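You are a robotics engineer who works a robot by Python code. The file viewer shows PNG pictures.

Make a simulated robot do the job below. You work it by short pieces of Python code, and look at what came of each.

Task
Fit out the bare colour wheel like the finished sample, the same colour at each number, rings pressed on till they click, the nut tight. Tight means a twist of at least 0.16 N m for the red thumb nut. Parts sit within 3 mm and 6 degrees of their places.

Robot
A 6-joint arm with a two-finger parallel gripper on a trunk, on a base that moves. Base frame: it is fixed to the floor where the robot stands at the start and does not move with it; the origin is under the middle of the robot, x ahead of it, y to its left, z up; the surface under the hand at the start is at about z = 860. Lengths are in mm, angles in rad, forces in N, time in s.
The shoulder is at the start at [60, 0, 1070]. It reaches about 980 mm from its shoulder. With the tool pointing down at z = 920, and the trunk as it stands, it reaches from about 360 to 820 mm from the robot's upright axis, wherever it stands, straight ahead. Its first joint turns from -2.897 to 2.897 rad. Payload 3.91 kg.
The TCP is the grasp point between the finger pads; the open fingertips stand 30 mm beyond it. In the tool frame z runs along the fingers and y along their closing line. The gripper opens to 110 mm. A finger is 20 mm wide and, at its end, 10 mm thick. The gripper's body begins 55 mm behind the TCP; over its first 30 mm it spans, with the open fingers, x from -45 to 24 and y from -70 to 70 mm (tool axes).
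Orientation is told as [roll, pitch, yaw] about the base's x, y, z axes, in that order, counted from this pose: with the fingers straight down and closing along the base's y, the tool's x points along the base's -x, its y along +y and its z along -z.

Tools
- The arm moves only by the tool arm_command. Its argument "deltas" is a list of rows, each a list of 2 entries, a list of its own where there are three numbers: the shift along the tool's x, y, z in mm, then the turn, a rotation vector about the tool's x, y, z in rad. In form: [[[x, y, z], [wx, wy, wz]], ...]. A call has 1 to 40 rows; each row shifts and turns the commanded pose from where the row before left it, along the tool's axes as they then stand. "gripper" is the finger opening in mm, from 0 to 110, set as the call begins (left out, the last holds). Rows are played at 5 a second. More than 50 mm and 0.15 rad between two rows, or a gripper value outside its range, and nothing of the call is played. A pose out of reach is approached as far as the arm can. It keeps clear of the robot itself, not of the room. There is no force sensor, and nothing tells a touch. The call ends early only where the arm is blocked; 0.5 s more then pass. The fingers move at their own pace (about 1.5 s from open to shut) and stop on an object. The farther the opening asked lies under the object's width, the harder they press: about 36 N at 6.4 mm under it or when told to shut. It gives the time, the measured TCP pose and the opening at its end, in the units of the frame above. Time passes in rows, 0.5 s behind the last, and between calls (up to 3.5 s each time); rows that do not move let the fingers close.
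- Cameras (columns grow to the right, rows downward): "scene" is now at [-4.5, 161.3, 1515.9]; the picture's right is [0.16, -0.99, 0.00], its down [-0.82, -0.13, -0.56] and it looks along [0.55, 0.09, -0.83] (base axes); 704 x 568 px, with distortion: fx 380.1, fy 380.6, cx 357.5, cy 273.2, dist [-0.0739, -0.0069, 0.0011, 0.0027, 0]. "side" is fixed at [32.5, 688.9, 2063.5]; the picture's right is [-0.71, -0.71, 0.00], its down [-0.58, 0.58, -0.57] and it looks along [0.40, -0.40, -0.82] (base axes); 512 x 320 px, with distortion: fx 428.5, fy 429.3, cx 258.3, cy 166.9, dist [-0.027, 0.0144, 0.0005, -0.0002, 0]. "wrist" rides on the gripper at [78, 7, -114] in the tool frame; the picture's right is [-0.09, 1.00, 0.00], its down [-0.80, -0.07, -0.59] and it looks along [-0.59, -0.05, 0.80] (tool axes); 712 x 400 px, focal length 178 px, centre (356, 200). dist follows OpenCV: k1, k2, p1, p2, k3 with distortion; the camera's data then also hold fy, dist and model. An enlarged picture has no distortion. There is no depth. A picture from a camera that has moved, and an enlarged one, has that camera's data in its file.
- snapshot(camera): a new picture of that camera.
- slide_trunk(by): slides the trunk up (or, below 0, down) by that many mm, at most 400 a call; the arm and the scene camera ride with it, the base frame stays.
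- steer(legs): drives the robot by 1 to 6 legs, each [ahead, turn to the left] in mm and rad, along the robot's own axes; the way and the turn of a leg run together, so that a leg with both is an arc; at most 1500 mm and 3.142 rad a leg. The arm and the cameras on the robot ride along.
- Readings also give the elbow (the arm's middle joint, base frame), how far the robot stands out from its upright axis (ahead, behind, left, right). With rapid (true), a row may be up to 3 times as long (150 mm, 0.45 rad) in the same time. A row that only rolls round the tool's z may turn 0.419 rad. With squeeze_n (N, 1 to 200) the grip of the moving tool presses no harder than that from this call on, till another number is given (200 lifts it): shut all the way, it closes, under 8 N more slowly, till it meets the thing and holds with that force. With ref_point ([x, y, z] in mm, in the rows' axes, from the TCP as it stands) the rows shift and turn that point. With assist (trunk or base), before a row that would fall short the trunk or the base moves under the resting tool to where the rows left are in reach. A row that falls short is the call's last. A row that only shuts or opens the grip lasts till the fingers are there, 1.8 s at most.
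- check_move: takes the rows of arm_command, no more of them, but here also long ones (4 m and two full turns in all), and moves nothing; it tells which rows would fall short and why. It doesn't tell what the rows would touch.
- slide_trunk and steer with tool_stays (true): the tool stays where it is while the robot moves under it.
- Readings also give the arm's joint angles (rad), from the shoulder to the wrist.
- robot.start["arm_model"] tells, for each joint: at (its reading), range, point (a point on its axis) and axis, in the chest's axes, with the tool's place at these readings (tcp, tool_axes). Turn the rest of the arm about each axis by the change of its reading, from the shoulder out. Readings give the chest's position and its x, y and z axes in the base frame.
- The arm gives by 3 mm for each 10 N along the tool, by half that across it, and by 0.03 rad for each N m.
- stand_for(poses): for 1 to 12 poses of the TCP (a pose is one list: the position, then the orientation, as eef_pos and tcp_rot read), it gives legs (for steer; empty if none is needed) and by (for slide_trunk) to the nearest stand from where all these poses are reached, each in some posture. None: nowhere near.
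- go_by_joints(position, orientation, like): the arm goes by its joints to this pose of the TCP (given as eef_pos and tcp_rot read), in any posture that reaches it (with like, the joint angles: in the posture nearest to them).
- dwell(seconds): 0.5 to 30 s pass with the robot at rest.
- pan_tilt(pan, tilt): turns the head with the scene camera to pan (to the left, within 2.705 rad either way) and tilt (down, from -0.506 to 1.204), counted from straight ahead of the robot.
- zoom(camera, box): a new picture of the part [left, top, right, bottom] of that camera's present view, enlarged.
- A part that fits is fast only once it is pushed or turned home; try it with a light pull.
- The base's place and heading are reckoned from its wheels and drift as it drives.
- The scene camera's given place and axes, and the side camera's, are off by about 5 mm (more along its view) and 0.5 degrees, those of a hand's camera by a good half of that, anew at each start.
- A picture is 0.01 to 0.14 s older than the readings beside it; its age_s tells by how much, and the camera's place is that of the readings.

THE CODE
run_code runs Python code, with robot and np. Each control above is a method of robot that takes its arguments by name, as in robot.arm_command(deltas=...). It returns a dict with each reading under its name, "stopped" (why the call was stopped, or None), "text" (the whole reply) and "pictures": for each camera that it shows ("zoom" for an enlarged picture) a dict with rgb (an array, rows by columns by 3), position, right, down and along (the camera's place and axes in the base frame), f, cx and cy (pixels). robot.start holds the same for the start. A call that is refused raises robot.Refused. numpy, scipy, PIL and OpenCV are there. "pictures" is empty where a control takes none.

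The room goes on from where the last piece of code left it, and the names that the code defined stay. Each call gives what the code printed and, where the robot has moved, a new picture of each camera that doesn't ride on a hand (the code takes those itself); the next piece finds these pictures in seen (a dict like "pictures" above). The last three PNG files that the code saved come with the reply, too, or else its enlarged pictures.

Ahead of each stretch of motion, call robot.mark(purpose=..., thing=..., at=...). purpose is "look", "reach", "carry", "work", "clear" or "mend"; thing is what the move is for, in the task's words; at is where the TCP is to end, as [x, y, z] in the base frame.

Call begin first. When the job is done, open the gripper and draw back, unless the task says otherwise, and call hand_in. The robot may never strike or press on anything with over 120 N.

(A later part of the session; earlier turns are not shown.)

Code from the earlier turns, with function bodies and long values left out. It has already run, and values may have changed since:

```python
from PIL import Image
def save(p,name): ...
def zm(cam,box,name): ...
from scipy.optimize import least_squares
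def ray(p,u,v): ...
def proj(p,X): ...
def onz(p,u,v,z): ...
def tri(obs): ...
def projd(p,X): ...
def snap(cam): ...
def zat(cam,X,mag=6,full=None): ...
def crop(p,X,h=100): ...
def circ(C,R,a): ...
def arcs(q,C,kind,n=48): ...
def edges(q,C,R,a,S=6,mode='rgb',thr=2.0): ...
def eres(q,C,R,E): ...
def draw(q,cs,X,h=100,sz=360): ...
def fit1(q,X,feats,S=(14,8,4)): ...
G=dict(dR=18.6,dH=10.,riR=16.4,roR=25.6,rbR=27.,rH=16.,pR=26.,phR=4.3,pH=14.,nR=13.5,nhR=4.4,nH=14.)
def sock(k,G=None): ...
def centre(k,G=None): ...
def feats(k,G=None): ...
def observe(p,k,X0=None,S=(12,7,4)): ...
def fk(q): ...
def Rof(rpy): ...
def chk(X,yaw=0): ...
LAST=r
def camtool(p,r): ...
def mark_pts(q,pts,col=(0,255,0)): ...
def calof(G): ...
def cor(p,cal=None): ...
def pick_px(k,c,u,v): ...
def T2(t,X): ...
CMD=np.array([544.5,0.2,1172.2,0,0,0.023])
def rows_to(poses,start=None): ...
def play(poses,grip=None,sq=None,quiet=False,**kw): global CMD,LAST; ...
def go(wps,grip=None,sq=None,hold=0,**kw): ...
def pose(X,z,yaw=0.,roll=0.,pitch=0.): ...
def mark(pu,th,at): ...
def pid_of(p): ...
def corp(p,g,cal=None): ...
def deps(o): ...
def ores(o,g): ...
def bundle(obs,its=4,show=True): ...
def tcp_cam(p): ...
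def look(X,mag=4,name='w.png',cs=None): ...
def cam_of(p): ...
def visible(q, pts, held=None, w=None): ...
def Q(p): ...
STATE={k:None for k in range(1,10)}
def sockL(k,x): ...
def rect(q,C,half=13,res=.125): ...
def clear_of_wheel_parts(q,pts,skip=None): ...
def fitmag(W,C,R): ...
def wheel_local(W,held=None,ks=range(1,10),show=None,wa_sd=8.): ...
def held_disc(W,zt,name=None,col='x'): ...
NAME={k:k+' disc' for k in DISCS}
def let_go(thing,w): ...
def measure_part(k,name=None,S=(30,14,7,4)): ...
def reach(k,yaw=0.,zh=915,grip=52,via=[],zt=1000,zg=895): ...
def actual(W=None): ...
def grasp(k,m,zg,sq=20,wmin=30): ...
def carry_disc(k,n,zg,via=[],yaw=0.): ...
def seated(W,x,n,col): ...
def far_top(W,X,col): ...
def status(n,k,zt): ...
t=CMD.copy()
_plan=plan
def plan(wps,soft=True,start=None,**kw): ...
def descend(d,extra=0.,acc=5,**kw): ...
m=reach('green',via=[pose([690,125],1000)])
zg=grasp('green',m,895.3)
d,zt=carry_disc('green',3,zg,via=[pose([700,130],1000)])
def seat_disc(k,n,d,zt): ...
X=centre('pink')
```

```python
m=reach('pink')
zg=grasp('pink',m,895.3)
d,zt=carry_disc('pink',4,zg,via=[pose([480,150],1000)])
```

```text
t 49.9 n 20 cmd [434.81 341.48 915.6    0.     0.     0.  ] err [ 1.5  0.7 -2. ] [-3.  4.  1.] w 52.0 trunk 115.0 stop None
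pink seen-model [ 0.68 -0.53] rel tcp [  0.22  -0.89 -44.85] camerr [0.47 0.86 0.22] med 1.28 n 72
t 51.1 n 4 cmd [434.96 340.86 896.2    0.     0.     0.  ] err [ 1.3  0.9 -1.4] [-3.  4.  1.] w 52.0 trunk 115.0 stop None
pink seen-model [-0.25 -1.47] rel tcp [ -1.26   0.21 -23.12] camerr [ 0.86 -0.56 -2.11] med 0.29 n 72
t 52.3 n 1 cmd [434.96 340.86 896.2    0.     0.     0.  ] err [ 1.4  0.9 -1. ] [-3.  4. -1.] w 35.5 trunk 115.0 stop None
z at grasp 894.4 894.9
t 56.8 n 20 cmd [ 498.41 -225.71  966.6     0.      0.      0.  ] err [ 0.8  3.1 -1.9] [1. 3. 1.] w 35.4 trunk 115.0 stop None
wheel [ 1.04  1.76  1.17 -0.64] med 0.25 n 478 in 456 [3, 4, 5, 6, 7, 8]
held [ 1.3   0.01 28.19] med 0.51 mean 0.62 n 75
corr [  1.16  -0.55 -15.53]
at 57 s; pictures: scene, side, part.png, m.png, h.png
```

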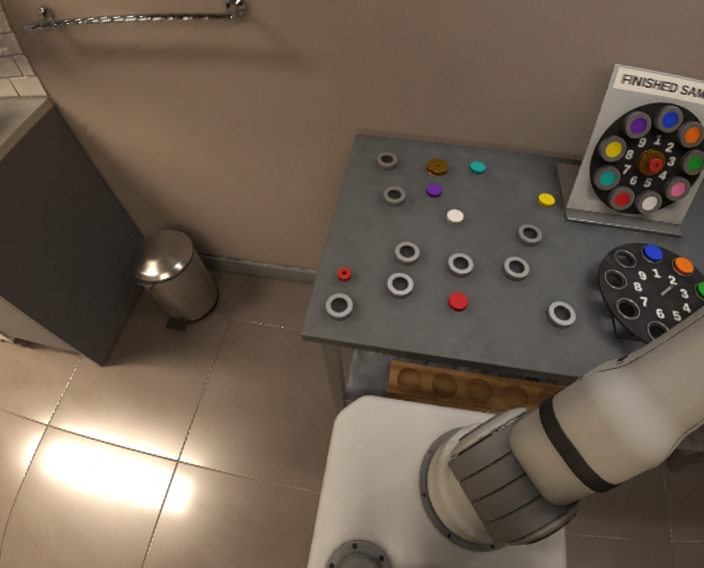

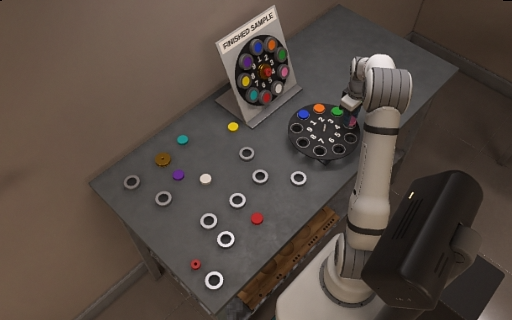

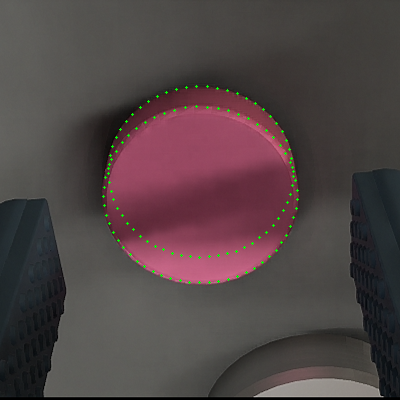

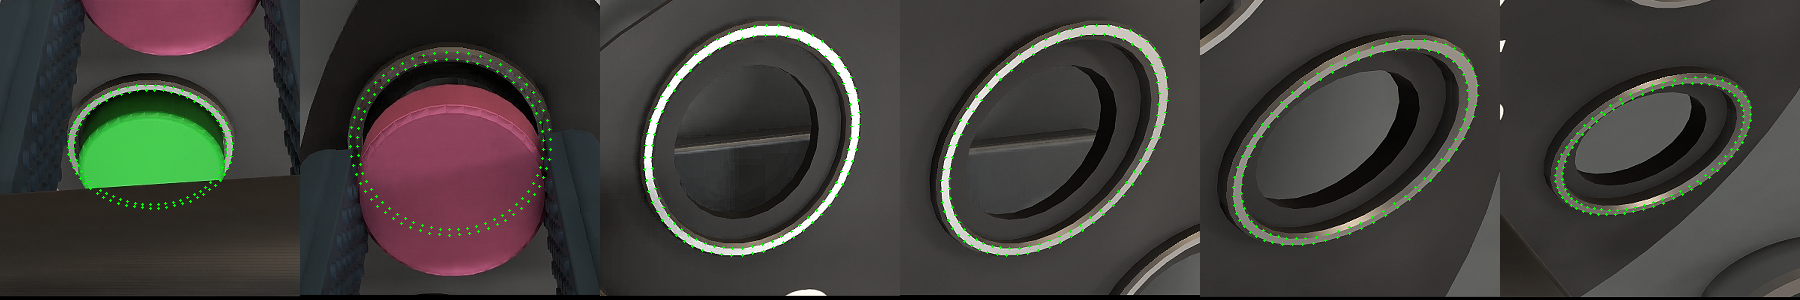

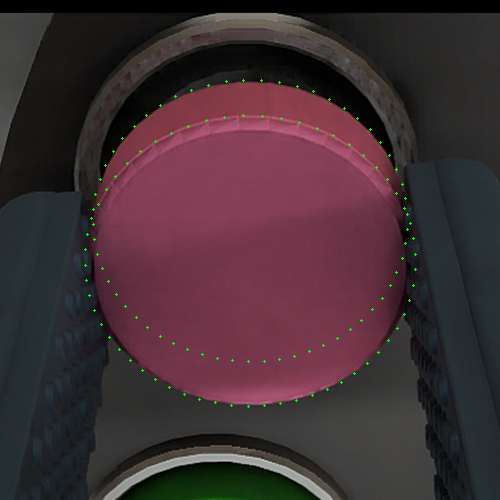

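```python
seat_disc('pink',4,d+[-.25,0,.45],zt+.45)
m=reach('white')
zg=grasp('white',m,895.3)
d,zt=carry_disc('white',5,zg)
```

```text
t 57.9 n 4 cmd [ 499.18 -226.18  951.12    0.      0.      0.  ] err [1.1 1.  0.5] [1. 3. 1.] w 35.4 trunk 115.0 stop None
wheel [ 0.2   1.36  1.41 -0.85] med 0.25 n 431 in 403 [3, 4, 5, 6, 7, 8]
to go [ 0.41  0.28 -0.44] n 37 med 0.5 | tcp-cmd in wheel frame [ 0.01  0.63 -0.51]
t 58.8 n 1 cmd [ 499.18 -226.18  951.12    0.      0.      0.  ] err [ 0.8  2.2 -0.7] [1. 3. 1.] w 51.6 trunk 115.0 stop None
t 63.1 n 19 cmd [712.49 259.46 915.6    0.     0.     0.  ] err [ 0.5  0.9 -2. ] [1. 3. 1.] w 51.6 trunk 115.0 stop None
white seen-model [ 1.   -0.21] rel tcp [ -0.81  -0.89 -44.32] camerr [ 1.81  1.18 -0.31] med 0.9 n 71
t 64.3 n 4 cmd [711.92 258.84 896.2    0.     0.     0.  ] err [ 1.5  2.3 -1.3] [1. 3. 1.] w 51.6 trunk 115.0 stop None
white seen-model [1.25 0.59] rel tcp [ -0.82  -0.81 -24.65] camerr [ 2.64  2.52 -0.59] med 0.51 n 72
t 65.5 n 1 cmd [711.92 258.84 896.2    0.     0.     0.  ] err [ 2.3  1.7 -0.5] [1. 3. 1.] w 35.9 trunk 115.0 stop None
z at grasp 895.3 895.0
t 69.4 n 18 cmd [ 456.39 -176.88  966.6     0.      0.      0.  ] err [ 0.   2.7 -0.7] [1. 5. 1.] w 35.9 trunk 115.0 stop None
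wheel [ 1.    0.98  0.85 -0.05] med 0.21 n 284 in 273 [4, 5, 6, 7]
held [ 1.26 -0.05 28.68] med 0.22 mean 0.28 n 76
corr [  1.2   -0.57 -16.07]
at 69 s; pictures: scene, side, part.png, m.png, h.png
```

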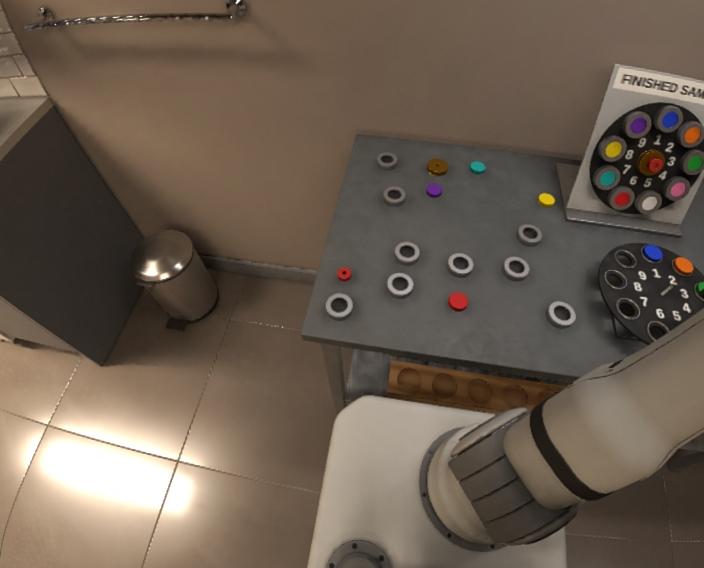

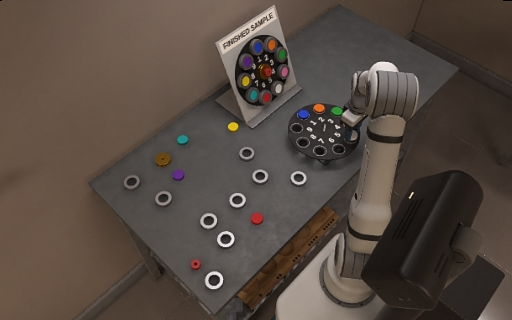

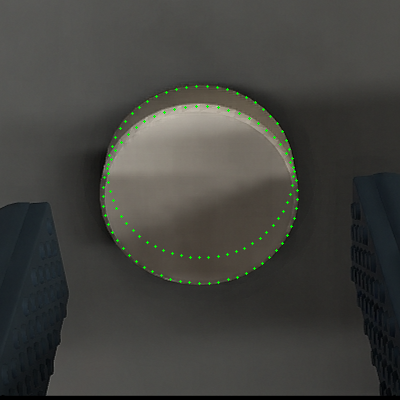

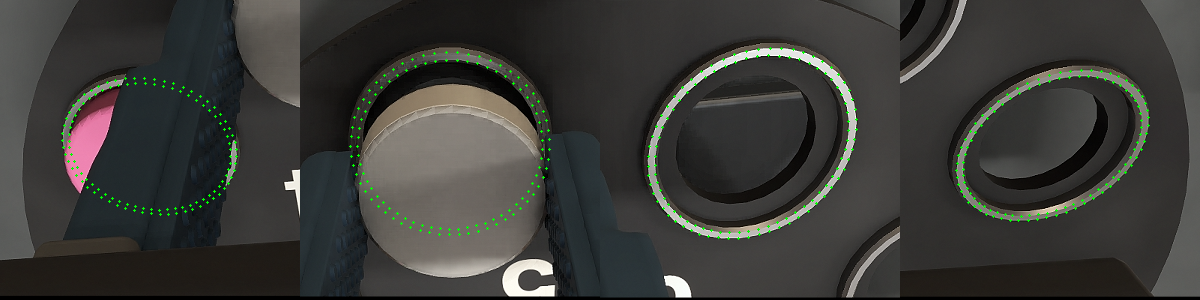

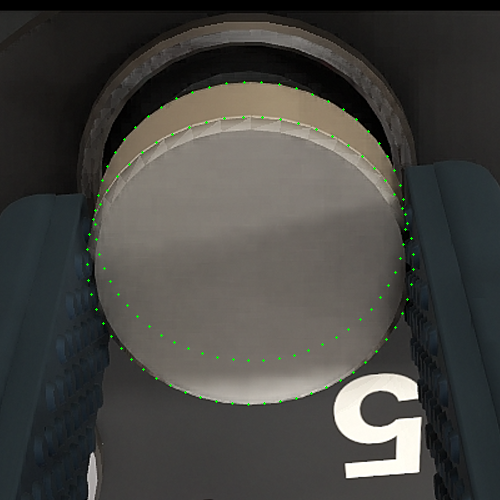

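```python
seat_disc('white',5,d+[-.1,0,.2],zt+.2)
m=reach('red')
zg=grasp('red',m,895.3)
d,zt=carry_disc('red',6,zg)
```

```text
t 70.4 n 4 cmd [ 457.33 -177.36  950.33    0.      0.      0.  ] err [0.4 1.7 1.9] [-1.  3.  1.] w 35.9 trunk 115.0 stop None
wheel [1.32 1.   1.21 1.28] med 0.21 n 243 in 224 [4, 5, 6, 7]
to go [ 0.61  0.24 -0.67] n 38 med 0.49 | tcp-cmd in wheel frame [0.03 0.85 0.74]
t 71.4 n 1 cmd [ 457.33 -177.36  950.33    0.      0.      0.  ] err [-0.7  1.8 -0. ] [-1.  3.  1.] w 51.9 trunk 115.0 stop None
t 74.9 n 16 cmd [487.24 244.22 915.6    0.     0.     0.  ] err [ 0.4  2.4 -0.8] [-4.  5.  0.] w 51.9 trunk 115.0 stop None
red seen-model [-0.17  0.28] rel tcp [ -0.1   -1.78 -44.05] camerr [-0.07  2.55 -0.58] med 0.5 n 72
t 76.2 n 4 cmd [487.17 242.98 896.2    0.     0.     0.  ] err [-0.3  1.9 -0.3] [-2.  5.  0.] w 51.9 trunk 115.0 stop None
red seen-model [ 0.46 -0.35] rel tcp [  1.35   0.65 -26.02] camerr [-0.82  0.74  0.79] med 1.75 n 72
t 77.5 n 1 cmd [487.17 242.98 896.2    0.     0.     0.  ] err [ 0.   2.1 -0.8] [-4.  5.  0.] w 35.7 trunk 115.0 stop None
z at grasp 896.4 896.0
t 81.0 n 15 cmd [ 455.59 -112.47  966.6     0.      0.      0.  ] err [ 0.9  2.4 -0.8] [-4.  5.  0.] w 35.7 trunk 115.0 stop None
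wheel [0.05 0.89 0.98 0.64] med 0.22 n 246 in 234 [4, 5, 6, 7]
held [-0.65 -0.08 29.73] med 0.26 mean -0.26 n 77
corr [ -0.09   0.3  -15.16]
at 81 s; pictures: scene, side, part.png, m.png, h.png
```

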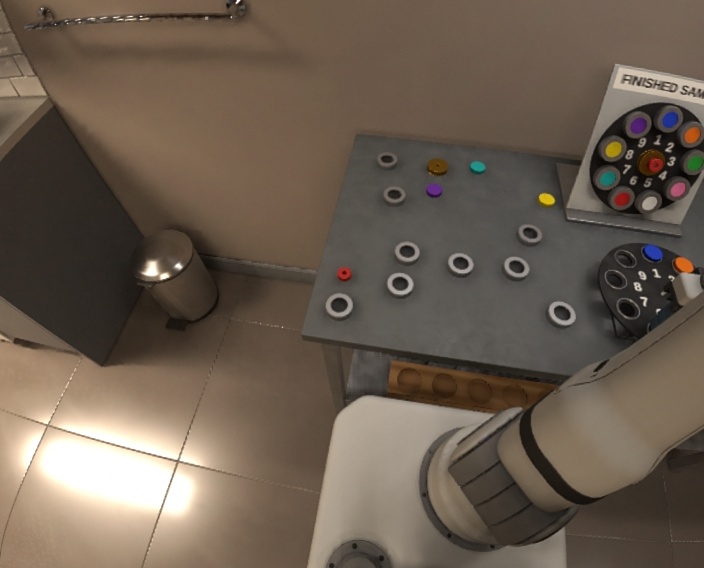

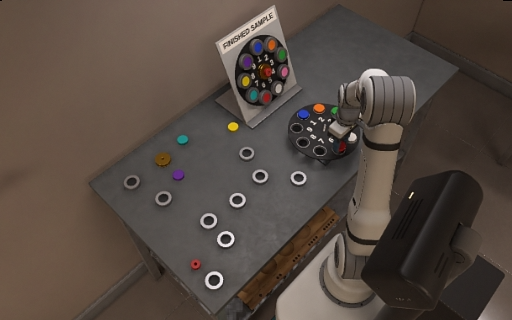

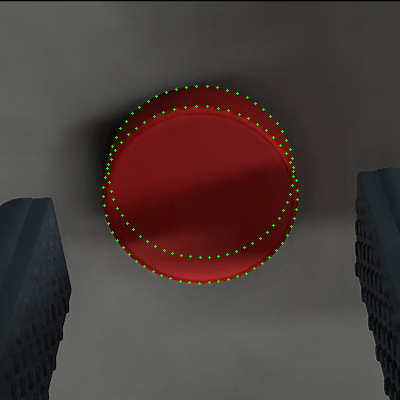

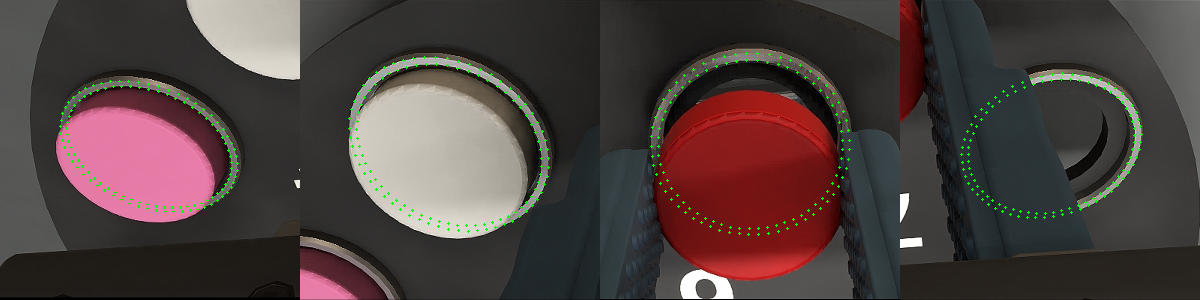

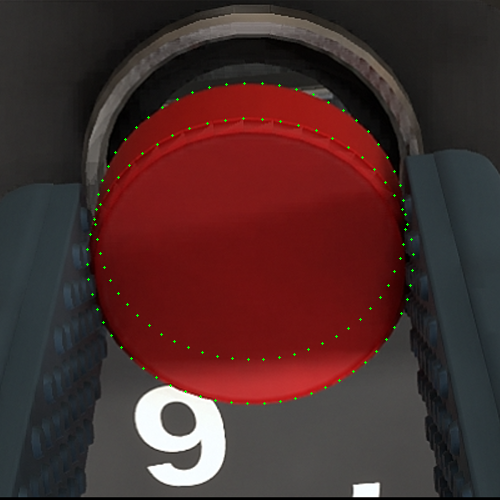

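```python
OFF=np.array([0.,0.9,-0.6,0,0,0])
seat_disc('red',6,d,zt)
m=reach('teal')
zg=grasp('teal',m,895.3)
d,zt=carry_disc('teal',7,zg)
```

```text
t 82.0 n 4 cmd [ 455.52 -112.22  951.04    0.      0.      0.  ] err [0.8 1.3 2. ] [-4.  3.  0.] w 35.7 trunk 115.0 stop None
wheel [-0.04  1.02  0.89  0.42] med 0.19 n 194 in 175 [4, 5, 6, 7]
to go [-1.24 -0.21 -0.57] n 38 med 0.5 | tcp-cmd in wheel frame [0.28 0.68 0.79]
t 82.8 n 1 cmd [ 455.52 -112.22  951.04    0.      0.      0.  ] err [ 1.3  3.7 -0.7] [-4.  3.  0.] w 51.8 trunk 115.0 stop None
t 87.1 n 19 cmd [894.39 207.01 915.6    0.     0.     0.  ] err [-0.7  1.7 -1.6] [-4.  3.  0.] w 51.8 trunk 115.0 stop None
teal seen-model [0.77 0.78] rel tcp [  0.43  -0.76 -44.68] camerr [0.34 2.44 0.05] med 0.75 n 72
t 88.3 n 4 cmd [894.69 206.47 896.2    0.     0.     0.  ] err [ 0.5  1.8 -1.4] [-4.  3.  0.] w 51.8 trunk 115.0 stop None
teal seen-model [-0.35  0.62] rel tcp [ -0.82   0.45 -24.6 ] camerr [ 0.17  1.61 -0.63] med 1.01 n 72
t 89.7 n 1 cmd [894.69 206.47 896.2    0.     0.     0.  ] err [ 0.8  1.7 -1.1] [-4.  5.  0.] w 35.4 trunk 115.0 stop None
z at grasp 895.2 895.5
t 93.8 n 18 cmd [496.38 -63.01 966.6    0.     0.     0.  ] err [ 1.5  1.5 -0.3] [-4.  5.  0.] w 35.3 trunk 115.0 stop None
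wheel [ 1.66  0.74  0.6  -2.09] med 0.24 n 393 in 368 [3, 4, 5, 6, 7, 8]
held [ 0.67 -0.03 28.86] med 0.51 mean 0.47 n 75
corr [ -0.44  -0.58 -16.33]
at 94 s; pictures: scene, side, part.png, m.png, h.png
```

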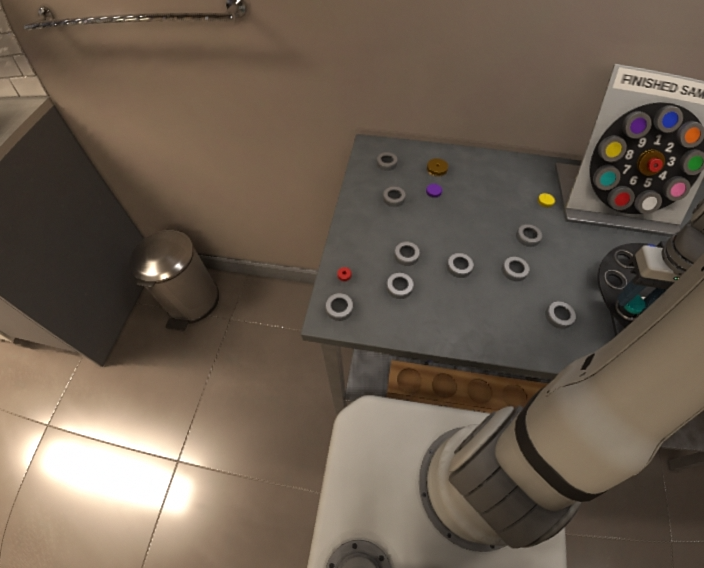

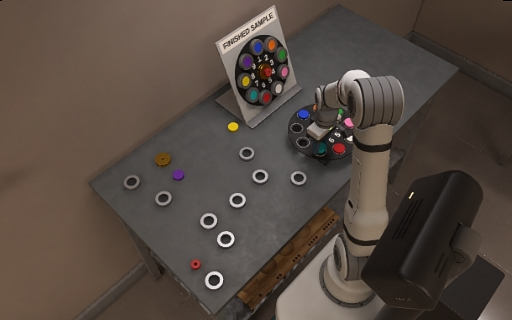

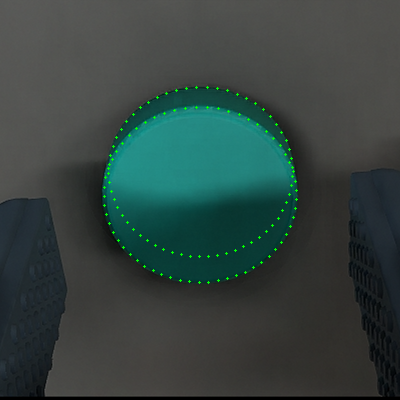

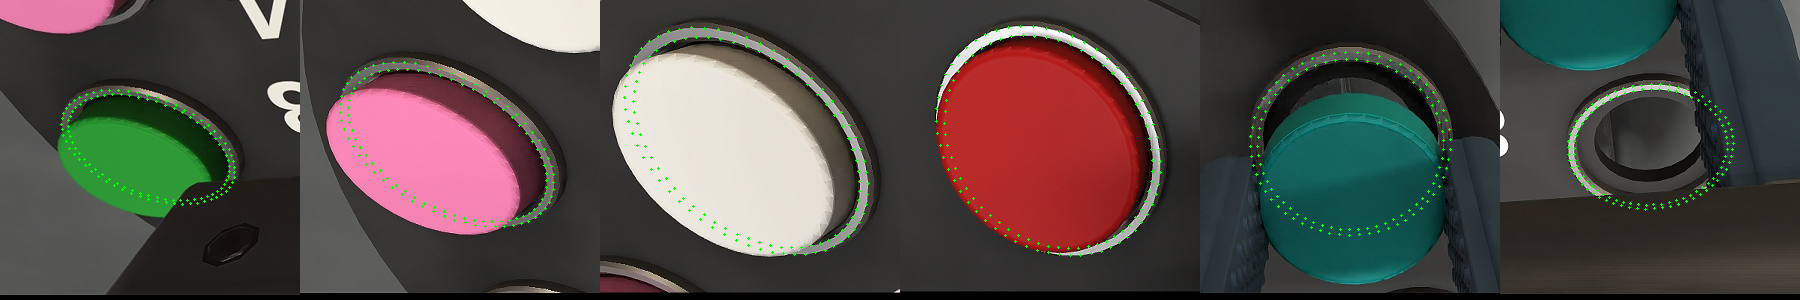

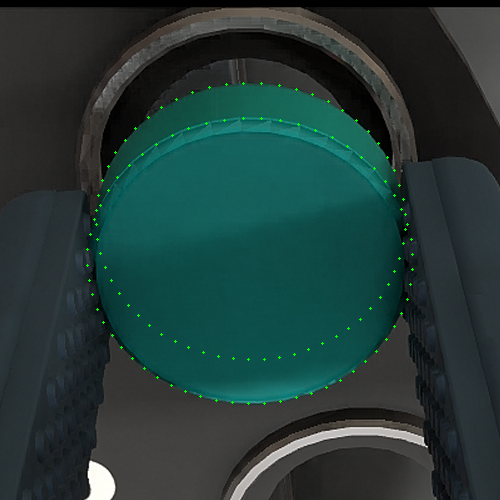

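```python
seat_disc('teal',7,d+[-.15,0,.3],zt+.3)
PIT=-0.192;YW=-np.pi/2
def tilt_pose(Xc,yaw,up=0,zt=29.8):
    rp=np.array([0,PIT,yaw]);return np.r_[np.array(Xc)+[0,0,up]-Rof(rp)@[0,0,zt],rp]
Yc=np.r_[centre('yellow')[:2],G['tz']+6]
gy=tilt_pose(Yc,YW);print(gy)
Ry=Rof(gy[3:])
print('body corners',[(gy[:3]+Ry@[-45,y,z]).round(0) for y in(-70,70) for z in(-55,-100)])
hv=tilt_pose(Yc+[0,3,0],YW,22)
v1=tilt_pose(Yc+[-10,25,0],YW,95)
ps=plan([pose(CMD,1000),np.r_[690,100,1000,0,PIT*.8,YW*.85],v1-OFF,hv-OFF],blend=60)
print(len(ps),robot.check_move(deltas=rows_to(ps+[gy]))['text'])
for p_ in ps[5:]:
    R_=Rof(p_[3:]);c=np.array([p_[:3]+R_@[x_,y_,z_] for x_ in(-45,24) for y_ in np.linspace(-72,72,9) for z_ in(-55,-100)])
    c=c[c[:,0]>750];print(p_.round(2),'min y of body beyond x750',c[:,1].min().round(0) if len(c) else None)
```

```text
t 95.0 n 4 cmd [495.88 -63.51 950.17   0.     0.     0.  ] err [0.4 1.5 0.4] [-4.  5.  0.] w 35.3 trunk 115.0 stop None
wheel [1.07 0.12 0.71 0.89] med 0.25 n 325 in 298 [3, 4, 5, 6, 7, 8]
to go [ 0.62 -0.11  0.2 ] n 37 med 0.67 | tcp-cmd in wheel frame [0.6  1.68 0.31]
t 96.0 n 1 cmd [495.88 -63.51 950.17   0.     0.     0.  ] err [ 1.2  2.7 -0.7] [-2.  5.  0.] w 51.5 trunk 115.0 stop None
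[808.93  47.31 895.73   0.    -0.19  -1.57]
body corners [array([739.,  14., 958.]), array([ 739.,   22., 1002.]), array([879.,  14., 958.]), array([ 879.,   22., 1002.])]
19 every row is in reach
[ 555.64  -13.17 1000.      0.     -0.05   -0.41] min y of body beyond x750 None
[ 574.81    2.97 1000.      0.     -0.06   -0.54] min y of body beyond x750 None
[ 593.97   19.11 1000.      0.     -0.08   -0.67] min y of body beyond x750 None
[ 613.13   35.25 1000.      0.     -0.09   -0.81] min y of body beyond x750 None
[ 632.3    51.39 1000.      0.     -0.11   -0.94] min y of body beyond x750 None
[ 651.46   67.54 1000.      0.     -0.12   -1.07] min y of body beyond x750 None
[672.1   82.53 999.83   0.    -0.14  -1.2 ] min y of body beyond x750 74.0
[701.8   90.27 998.58   0.    -0.16  -1.33] min y of body beyond x750 68.0
[741.56  85.89 995.44   0.    -0.17  -1.44] min y of body beyond x750 53.0
[779.01  73.8  982.34   0.    -0.18  -1.52] min y of body beyond x750 39.0
[800.41  61.85 957.03   0.    -0.19  -1.56] min y of body beyond x750 28.0
[806.79  54.02 933.6    0.    -0.19  -1.57] min y of body beyond x750 20.0
[808.51  50.33 921.38   0.    -0.19  -1.57] min y of body beyond x750 17.0
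[808.93  49.41 918.33   0.    -0.19  -1.57] min y of body beyond x750 16.0
at 96 s; pictures: scene, side, seat.png
```

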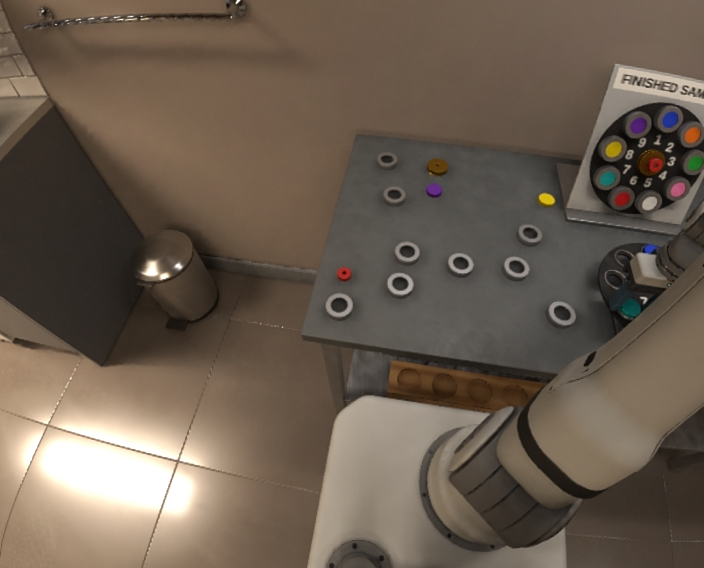

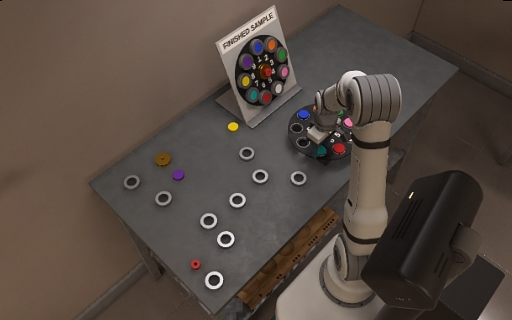

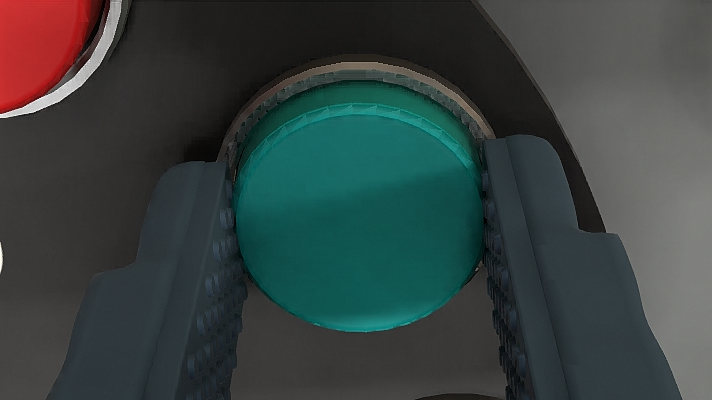

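```python
mark('reach','yellow disc',gy)
play(ps,grip=52)
m=measure_part('yellow','part.png');print(m[2],m[1][3:]-CMD[3:])
W=snap('wrist');save(W,'w.png');save(zat('side',CMD[:3]+[0,0,50],4),'b.png')
```

```text
t 100.1 n 19 cmd [808.93  49.41 918.33   0.    -0.19  -1.57] err [ 0.7  0.7 -0.6] [-2.  3.  4.] w 51.5 trunk 115.0 stop None
yellow seen-model [-1.27  0.2 ] rel tcp [ -0.55  -7.03 -47.51] camerr [-0.72 -0.56  0.15] med 0.75 n 72
True [-0.  0.  0.]
at 100 s; pictures: scene, side, part.png, w.png, b.png
```

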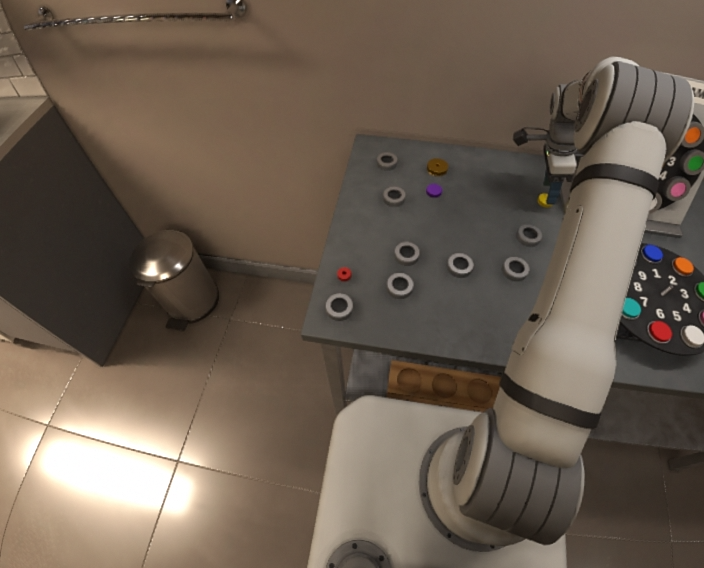

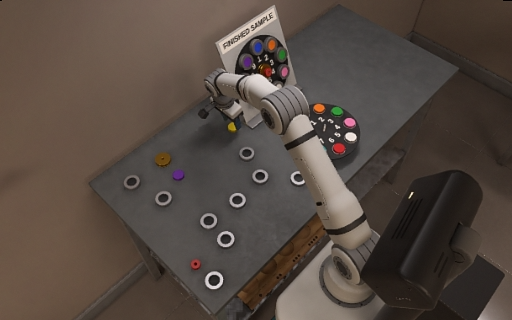

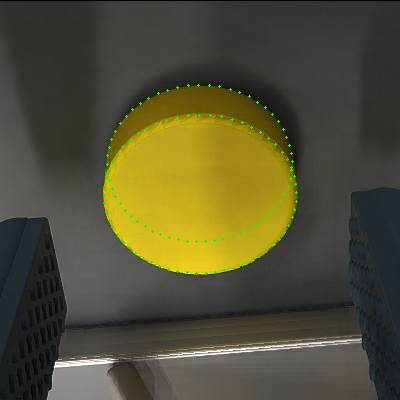

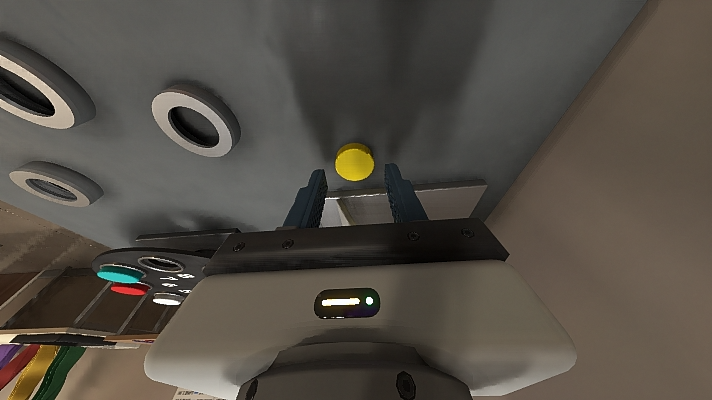

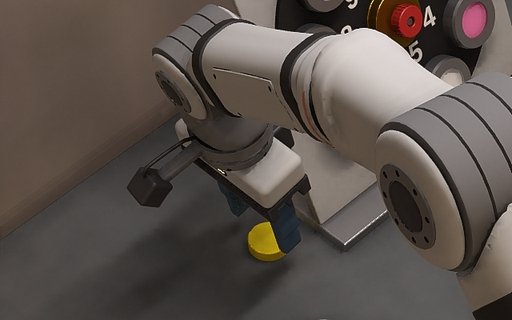

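```python
descend(np.array([-0.45,-1.3,896.2-CMD[2]]),acc=7)
m2=measure_part('yellow',None,S=(14,7,4));z1=(m2[1][2]+LAST['eef_pos'][2])/2
assert m2[2] and np.linalg.norm((m2[0]-m2[1][:3])[:2]-[0,-5.7])<2.5
play([CMD.copy()],grip=0,sq=20);z2=actual()[2];print(z1,z2)
assert LAST['gripper_width']>33
zt=((z1+z2)/2-(G['tz']+6))/np.cos(PIT)
S=centre(8);hv=tilt_pose(S+[0,0,17],0,0,zt);mark('carry','yellow disc to number 8',tilt_pose(S+[0,0,2],0,0,zt))
up=CMD+[-8,25,95,0,0,0]
go([up,np.r_[700,95,1000,0,PIT,YW*.8],tilt_pose(S+[0,0,52],0,0,zt)-OFF,hv-OFF],blend=55)
W=snap('wrist');x=wheel_local(W,held=(21.5,zt-11,zt+11),show='m.png');Xh=held_disc(W,zt,'h.png','yellow');d=sockL(8,x)+[0,0,2]-Xh;print('corr',d)
```

```text
t 101.2 n 4 cmd [808.48  48.11 896.2    0.    -0.19  -1.57] err [ 0.7  2.4 -0.5] [-2.  3.  4.] w 51.5 trunk 115.0 stop None
yellow seen-model [-0.25  1.63] rel tcp [ -0.18  -7.56 -24.54] camerr [ 0.38  2.7  -0.7 ] med 0.5 n 72
t 102.6 n 1 cmd [808.48  48.11 896.2    0.    -0.19  -1.57] err [ 0.9  2.3 -0.2] [-3.  3.  4.] w 35.4 trunk 115.0 stop None
895.602122942286 895.9045276760199
t 106.8 n 19 cmd [553.99 -51.04 966.4    0.    -0.19   0.  ] err [ 1.   2.  -2.3] [-3.  2.  0.] w 35.4 trunk 115.0 stop None
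wheel [0.69 0.85 0.4  0.33] med 0.21 n 523 in 450 [1, 2, 3, 4, 5, 6, 7, 8, 9]
held [-1.48 -0.01 30.11] med 0.25 mean 0.1 n 76
corr [ -2.29   0.34 -14.44]
at 107 s; pictures: scene, side, h.png
```

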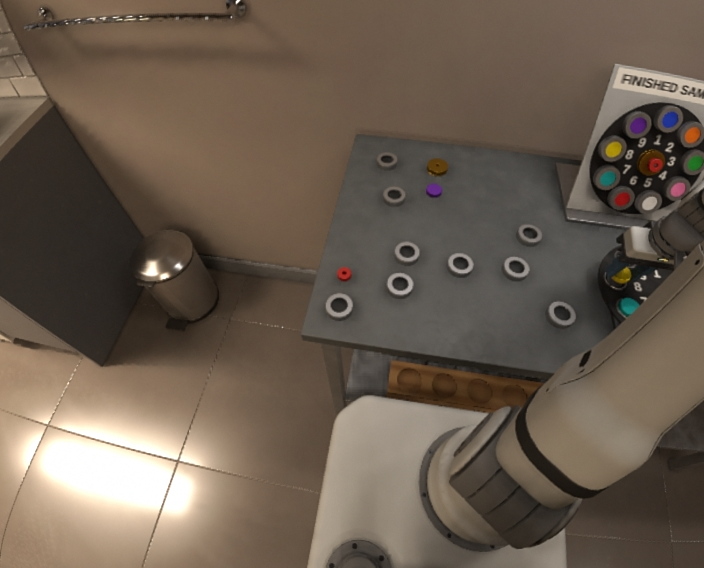

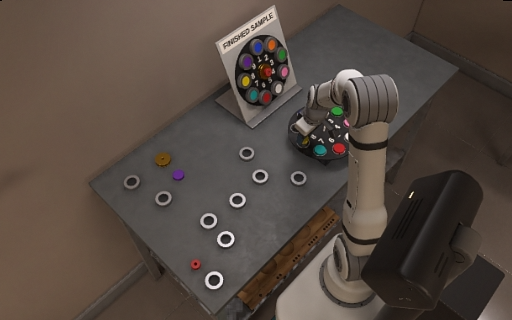

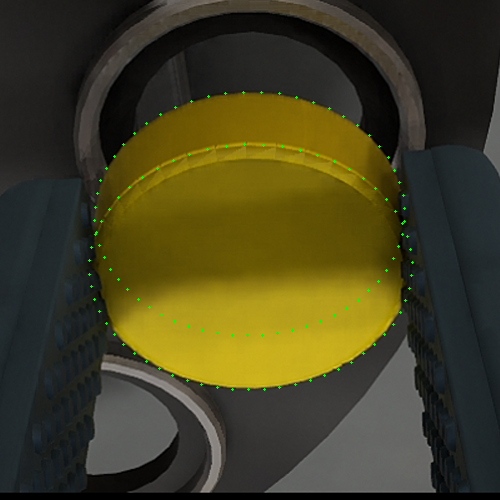

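```python
def status(n,k,zt,x0=0):
    W=snap('wrist');x=wheel_local(W,held=(21,zt-9,zt+8));tc=tcp_cam(W);S=sockL(n,x)
    X,nn,med=far_top(W,tc[:3]+Rof(tc[3:])@[x0,0,zt]+[0,0,5],k);d=S+[0,0,7]-X
    print('to go',d,'n',nn,'med',round(med,2),'| tcp-cmd in wheel frame',tc[:3]-(S-centre(n))-CMD[:3]);save(zat('wrist',centre(n),6,W),'seat.png')
    return d
descend(d*[.9,.9,1],0.5)
e=status(8,'yellow',(zt*np.cos(PIT))/np.cos(PIT)+.3,-1.48)
assert e[2]>-1.7 and np.linalg.norm(e[:2])<1.6
STATE[8]='disc';let_go('yellow disc',52)
X=centre('purple');mark('reach','purple disc',pose(X,895))
go([CMD+[-5,0,50,0,0,0],pose(X,975)-OFF,pose(X,915)-OFF],grip=52,blend=70)
m=measure_part('purple','part.png')
zg=grasp('purple',m,895.3)
d,zt=carry_disc('purple',9,zg)
```

```text
t 107.8 n 4 cmd [551.92 -50.74 951.47   0.    -0.19   0.  ] err [2.3 1.3 0.5] [-3.  2.  0.] w 35.4 trunk 115.0 stop None
wheel [-0.52  0.22  1.69 -0.29] med 0.23 n 420 in 388 [2, 3, 4, 5, 6, 7, 9]
to go [ 0.05  0.1  -1.05] n 37 med 0.24 | tcp-cmd in wheel frame [0.5  0.64 0.41]
t 108.6 n 1 cmd [551.92 -50.74 951.47   0.    -0.19   0.  ] err [ 1.6  2.3 -0.6] [-3.  2.  0.] w 52.5 trunk 115.0 stop None
t 112.2 n 16 cmd [789.5  312.16 915.6    0.     0.     0.  ] err [ 1.5  2.8 -0.2] [-2.  2. -3.] w 52.5 trunk 115.0 stop None
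purple seen-model [-0.67  1.19] rel tcp [ -0.97  -1.74 -45.25] camerr [0.3  3.84 0.62] med 0.5 n 72
t 113.4 n 4 cmd [788.82 310.94 896.2    0.     0.     0.  ] err [-0.1  2.9 -1.3] [-2.  2. -3.] w 52.5 trunk 115.0 stop None
purple seen-model [ 0.41 -0.34] rel tcp [ -0.03  -0.07 -24.38] camerr [ 1.12  1.85 -0.86] med 0.74 n 72
t 114.6 n 1 cmd [788.82 310.94 896.2    0.     0.     0.  ] err [ 2.6  2.7 -1.6] [-2.  2. -3.] w 35.7 trunk 115.0 stop None
z at grasp 895.1 895.5
t 118.4 n 17 cmd [615.86 -82.56 966.6    0.     0.     0.  ] err [0.9 3.5 0.3] [-2.  2. -3.] w 35.7 trunk 115.0 stop None
wheel [ 0.72  0.91  0.52 -0.23] med 0.23 n 436 in 415 [1, 2, 3, 4, 7, 8, 9]
held [ 0.58 -0.03 28.82] med 0.78 mean 0.72 n 77
corr [ -0.49  -0.39 -15.3 ]
at 118 s; pictures: scene, side, seat.png, part.png, h.png
```

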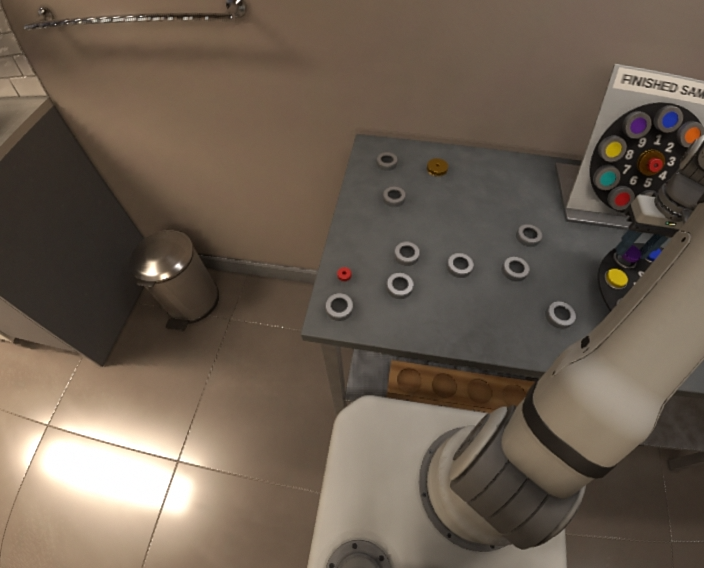

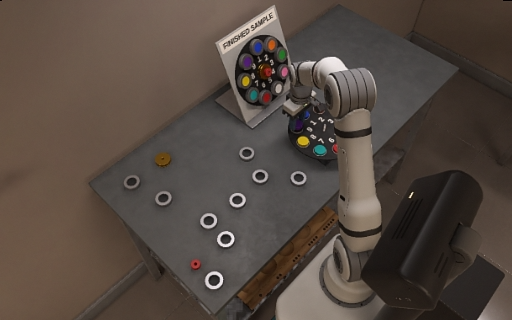

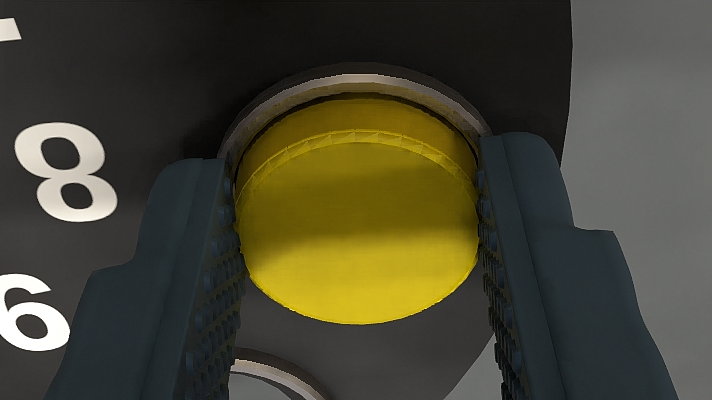

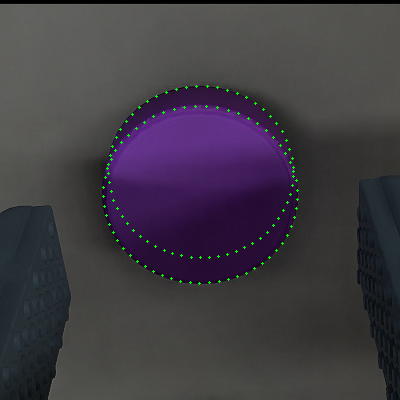

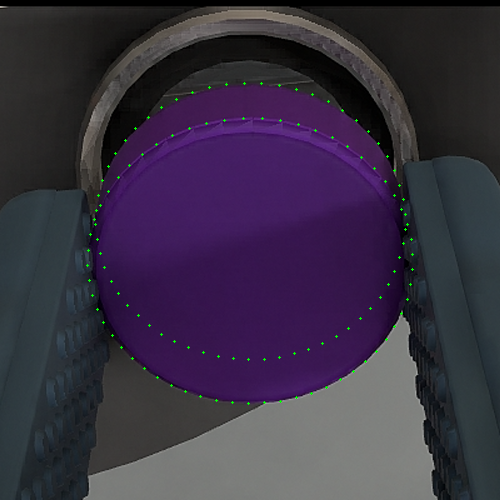

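```python
seat_disc('purple',9,d+[-.2,0,.4],zt+.4)
OFF=np.array([0.3,1.3,-0.5,0,0,0]);RTOP=10.7
YAW={1:65,2:35,3:0,4:-12,5:-52,6:54,7:14,8:0,9:-34};YAW={k:np.radians(v) for k,v in YAW.items()}
m=reach('r0',yaw=YAW[1]*.6,zh=919,grip=67,zg=896)
W=snap('wrist');save(W,'w.png')
```

```text
t 119.5 n 4 cmd [615.28 -82.88 951.3    0.     0.     0.  ] err [ 1.   1.3 -0.1] [-2.  2. -3.] w 35.7 trunk 115.0 stop None
wheel [ 1.25  0.7   0.35 -0.48] med 0.24 n 414 in 389 [1, 2, 3, 4, 7, 8, 9]
to go [-0.16 -0.1  -0.2 ] n 38 med 0.55 | tcp-cmd in wheel frame [ 1.18  1.36 -0.35]
t 120.3 n 1 cmd [615.28 -82.88 951.3    0.     0.     0.  ] err [ 0.1  2.9 -0.7] [-2.  2. -3.] w 51.6 trunk 115.0 stop None
t 122.8 n 11 cmd [491.98  42.2  919.5    0.     0.     0.68] err [-0.4  3.7 -1.4] [2. 0. 3.] w 66.5 trunk 115.0 stop None
r0 seen-model [2.01 1.6 ] rel tcp [  1.64  -0.7  -44.99] camerr [0.67 3.6  0.68] med 0.81 n 106
at 123 s; pictures: scene, side, seat.png, part.png, w.png
```

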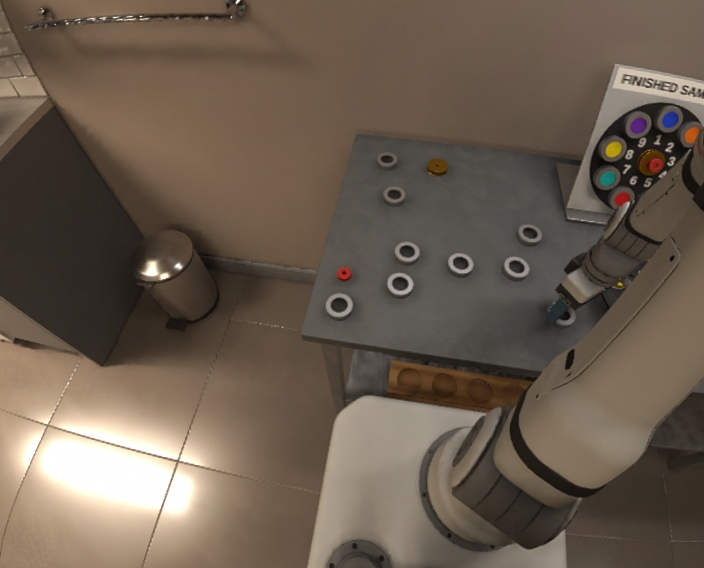

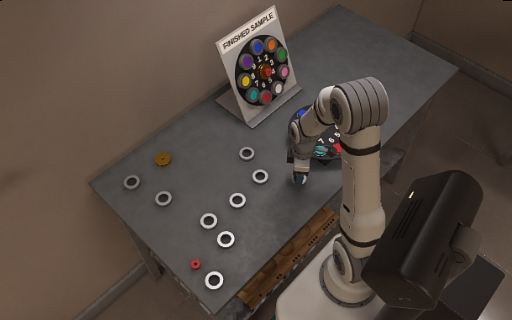

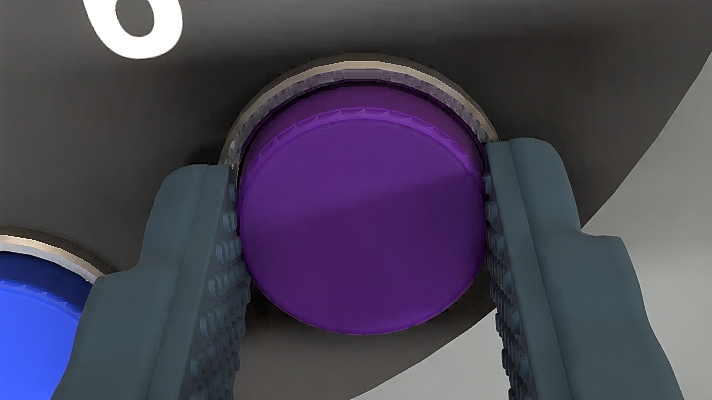

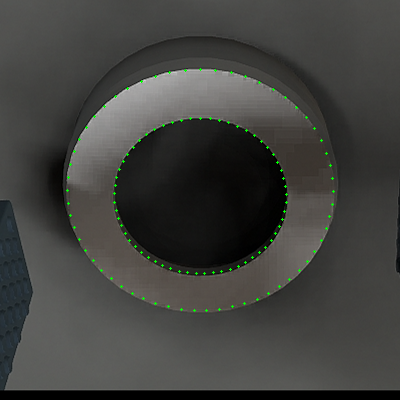

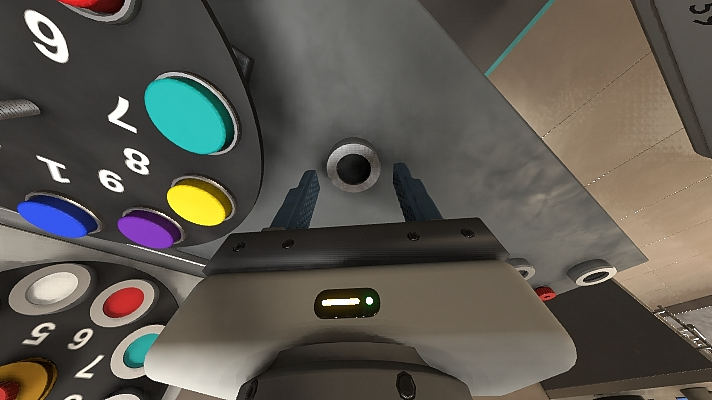

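```python
def ring_fit(W,X0,name=None,S=(20,10,5,3),tilt=False,pr=True):
    mag,_=fitmag(W,X0,26);q=Q(zat('wrist',X0,mag*1.1 if mag<5.4 else 6,W));x=np.r_[X0,0,0].astype(float);tc=tcp_cam(W);R=Rof(tc[3:])
    def pts(x,Rr,a):
        P=circ(x[:3],Rr,a);P[:,2]+=((P[:,0]-x[0])*x[3]+(P[:,1]-x[1])*x[4])*1e-3;return P
    for s in S:
        Es=[]
        for Rr,kd,md in((G['riR'],'near','rgb' if s<6 else 'up'),(G['roR'],'all','rgb' if s<4 else 'down')):
            a=arcs(q,x[:3],kd,120);a=a[visible(q,circ(x[:3],Rr-1.2,a))];Es.append((Rr,edges(q,x[:3],Rr,a,s,md,1.5)))
        def f(x): return np.r_[np.concatenate([((proj(q,pts(x,Rr,E[0]))-E[1])*E[2]).sum(1) for Rr,E in Es]),(x[2]-X0[2])/(.3 if s>10 else 3),x[3:]/(30 if tilt and s<6 else .01)]
        r=least_squares(f,x,loss='cauchy',f_scale=max(.5,s/6));x=r.x
    if pr:print('ring in tool',R.T@(x[:3]-tc[:3]),'tilt',x[3:].round(0),'med',round(np.median(abs(r.fun)),2),'n',len(r.fun),'in',int((abs(r.fun)<1).sum()))
    if name:Image.fromarray(draw(q,[(x[:3],G['riR']),(x[:3],G['roR'])],x[:3],220,500)).save(name)
    return x[:3],tc
Xr,tc=ring_fit(W,m[0]);print(Xr-tc[:3])
def grasp_ring(k,m,zg=895.8):
    X,tc,ok=m;assert ok
    d=np.r_[(X-tc[:3])[:2]*.8,zg+0.9-CMD[2]];descend(d,acc=7)
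    W=snap('wrist');Xr,tc=ring_fit(W,centre(k));assert np.linalg.norm((Xr-tc[:3])[:2])<3
    play([CMD.copy()],grip=0,sq=200);assert LAST['gripper_width']>45
    W=snap('wrist');Xr,tc=ring_fit(W,Xr);return Rof(tc[3:]).T@(Xr-tc[:3])
def carry_ring(n,h,via=[]):
    S=centre(n);yaw=YAW[n];R=Rof([0,0,yaw]);T=S+[0,0,RTOP]-R@h
    mark('carry','ring to number %d'%n,T)
    go([pose(CMD,985,CMD[5])]+via+[pose(T,1003,yaw)-OFF,pose(T,T[2]+21,yaw)-OFF],blend=70)
    return ring_vs(n,h,'h.png')
def ring_vs(n,h,name=None,**kw):
    W=snap('wrist');tc=tcp_cam(W);x=wheel_local(W,held=(28.5,h[2]-1,h[2]+16),show='m.png' if name else None)
    Xr,tc=ring_fit(W,tc[:3]+Rof(tc[3:])@h,name,**kw);d=sockL(n,x)-Xr
    print('ring to axis',d[:2],'top above collar',round(-d[2],2),'| tcp-cmd in wheel frame',tc[:3]-(sockL(n,x)-centre(n))-CMD[:3])
    return d,Rof(tc[3:]).T@(Xr-tc[:3]),tc[:3]-(sockL(n,x)-centre(n))-CMD[:3]
h=grasp_ring('r0',m)
d,h,_=carry_ring(1,h)
```

```text
ring in tool [-0.04 -1.59 43.  ] tilt [-0.  0.] med 0.22 n 181 in 174
[  0.98  -1.06 -43.01]
t 123.9 n 4 cmd [493.3   41.64 896.7    0.     0.     0.68] err [ 1.7  2.6 -2. ] [2. 0. 3.] w 66.5 trunk 115.0 stop None
ring in tool [ 0.95  0.51 19.93] tilt [-0. -0.] med 0.21 n 182 in 175
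t 125.1 n 1 cmd [493.3   41.64 896.7    0.     0.     0.68] err [ 0.7  2.5 -1.6] [2. 0. 3.] w 52.2 trunk 115.0 stop None
ring in tool [ 1.08 -0.04 19.81] tilt [-0. -0.] med 0.22 n 179 in 174
t 128.0 n 12 cmd [ 638.76 -142.22  971.53    0.      0.      1.13] err [ 0.8  1.9 -1. ] [-2. -1. -4.] w 52.2 trunk 115.0 stop None
wheel [ 0.92  0.65  1.96 -0.27] med 0.23 n 430 in 429 [2, 3, 5, 6, 7, 8]
ring in tool [ 1.1  -0.05 19.76] tilt [ 0. -0.] med 0.2 n 183 in 178
ring to axis [-0.28  0.7 ] top above collar 30.5 | tcp-cmd in wheel frame [ 0.54  0.61 -1.74]
at 128 s; pictures: scene, side, m.png, h.png
```

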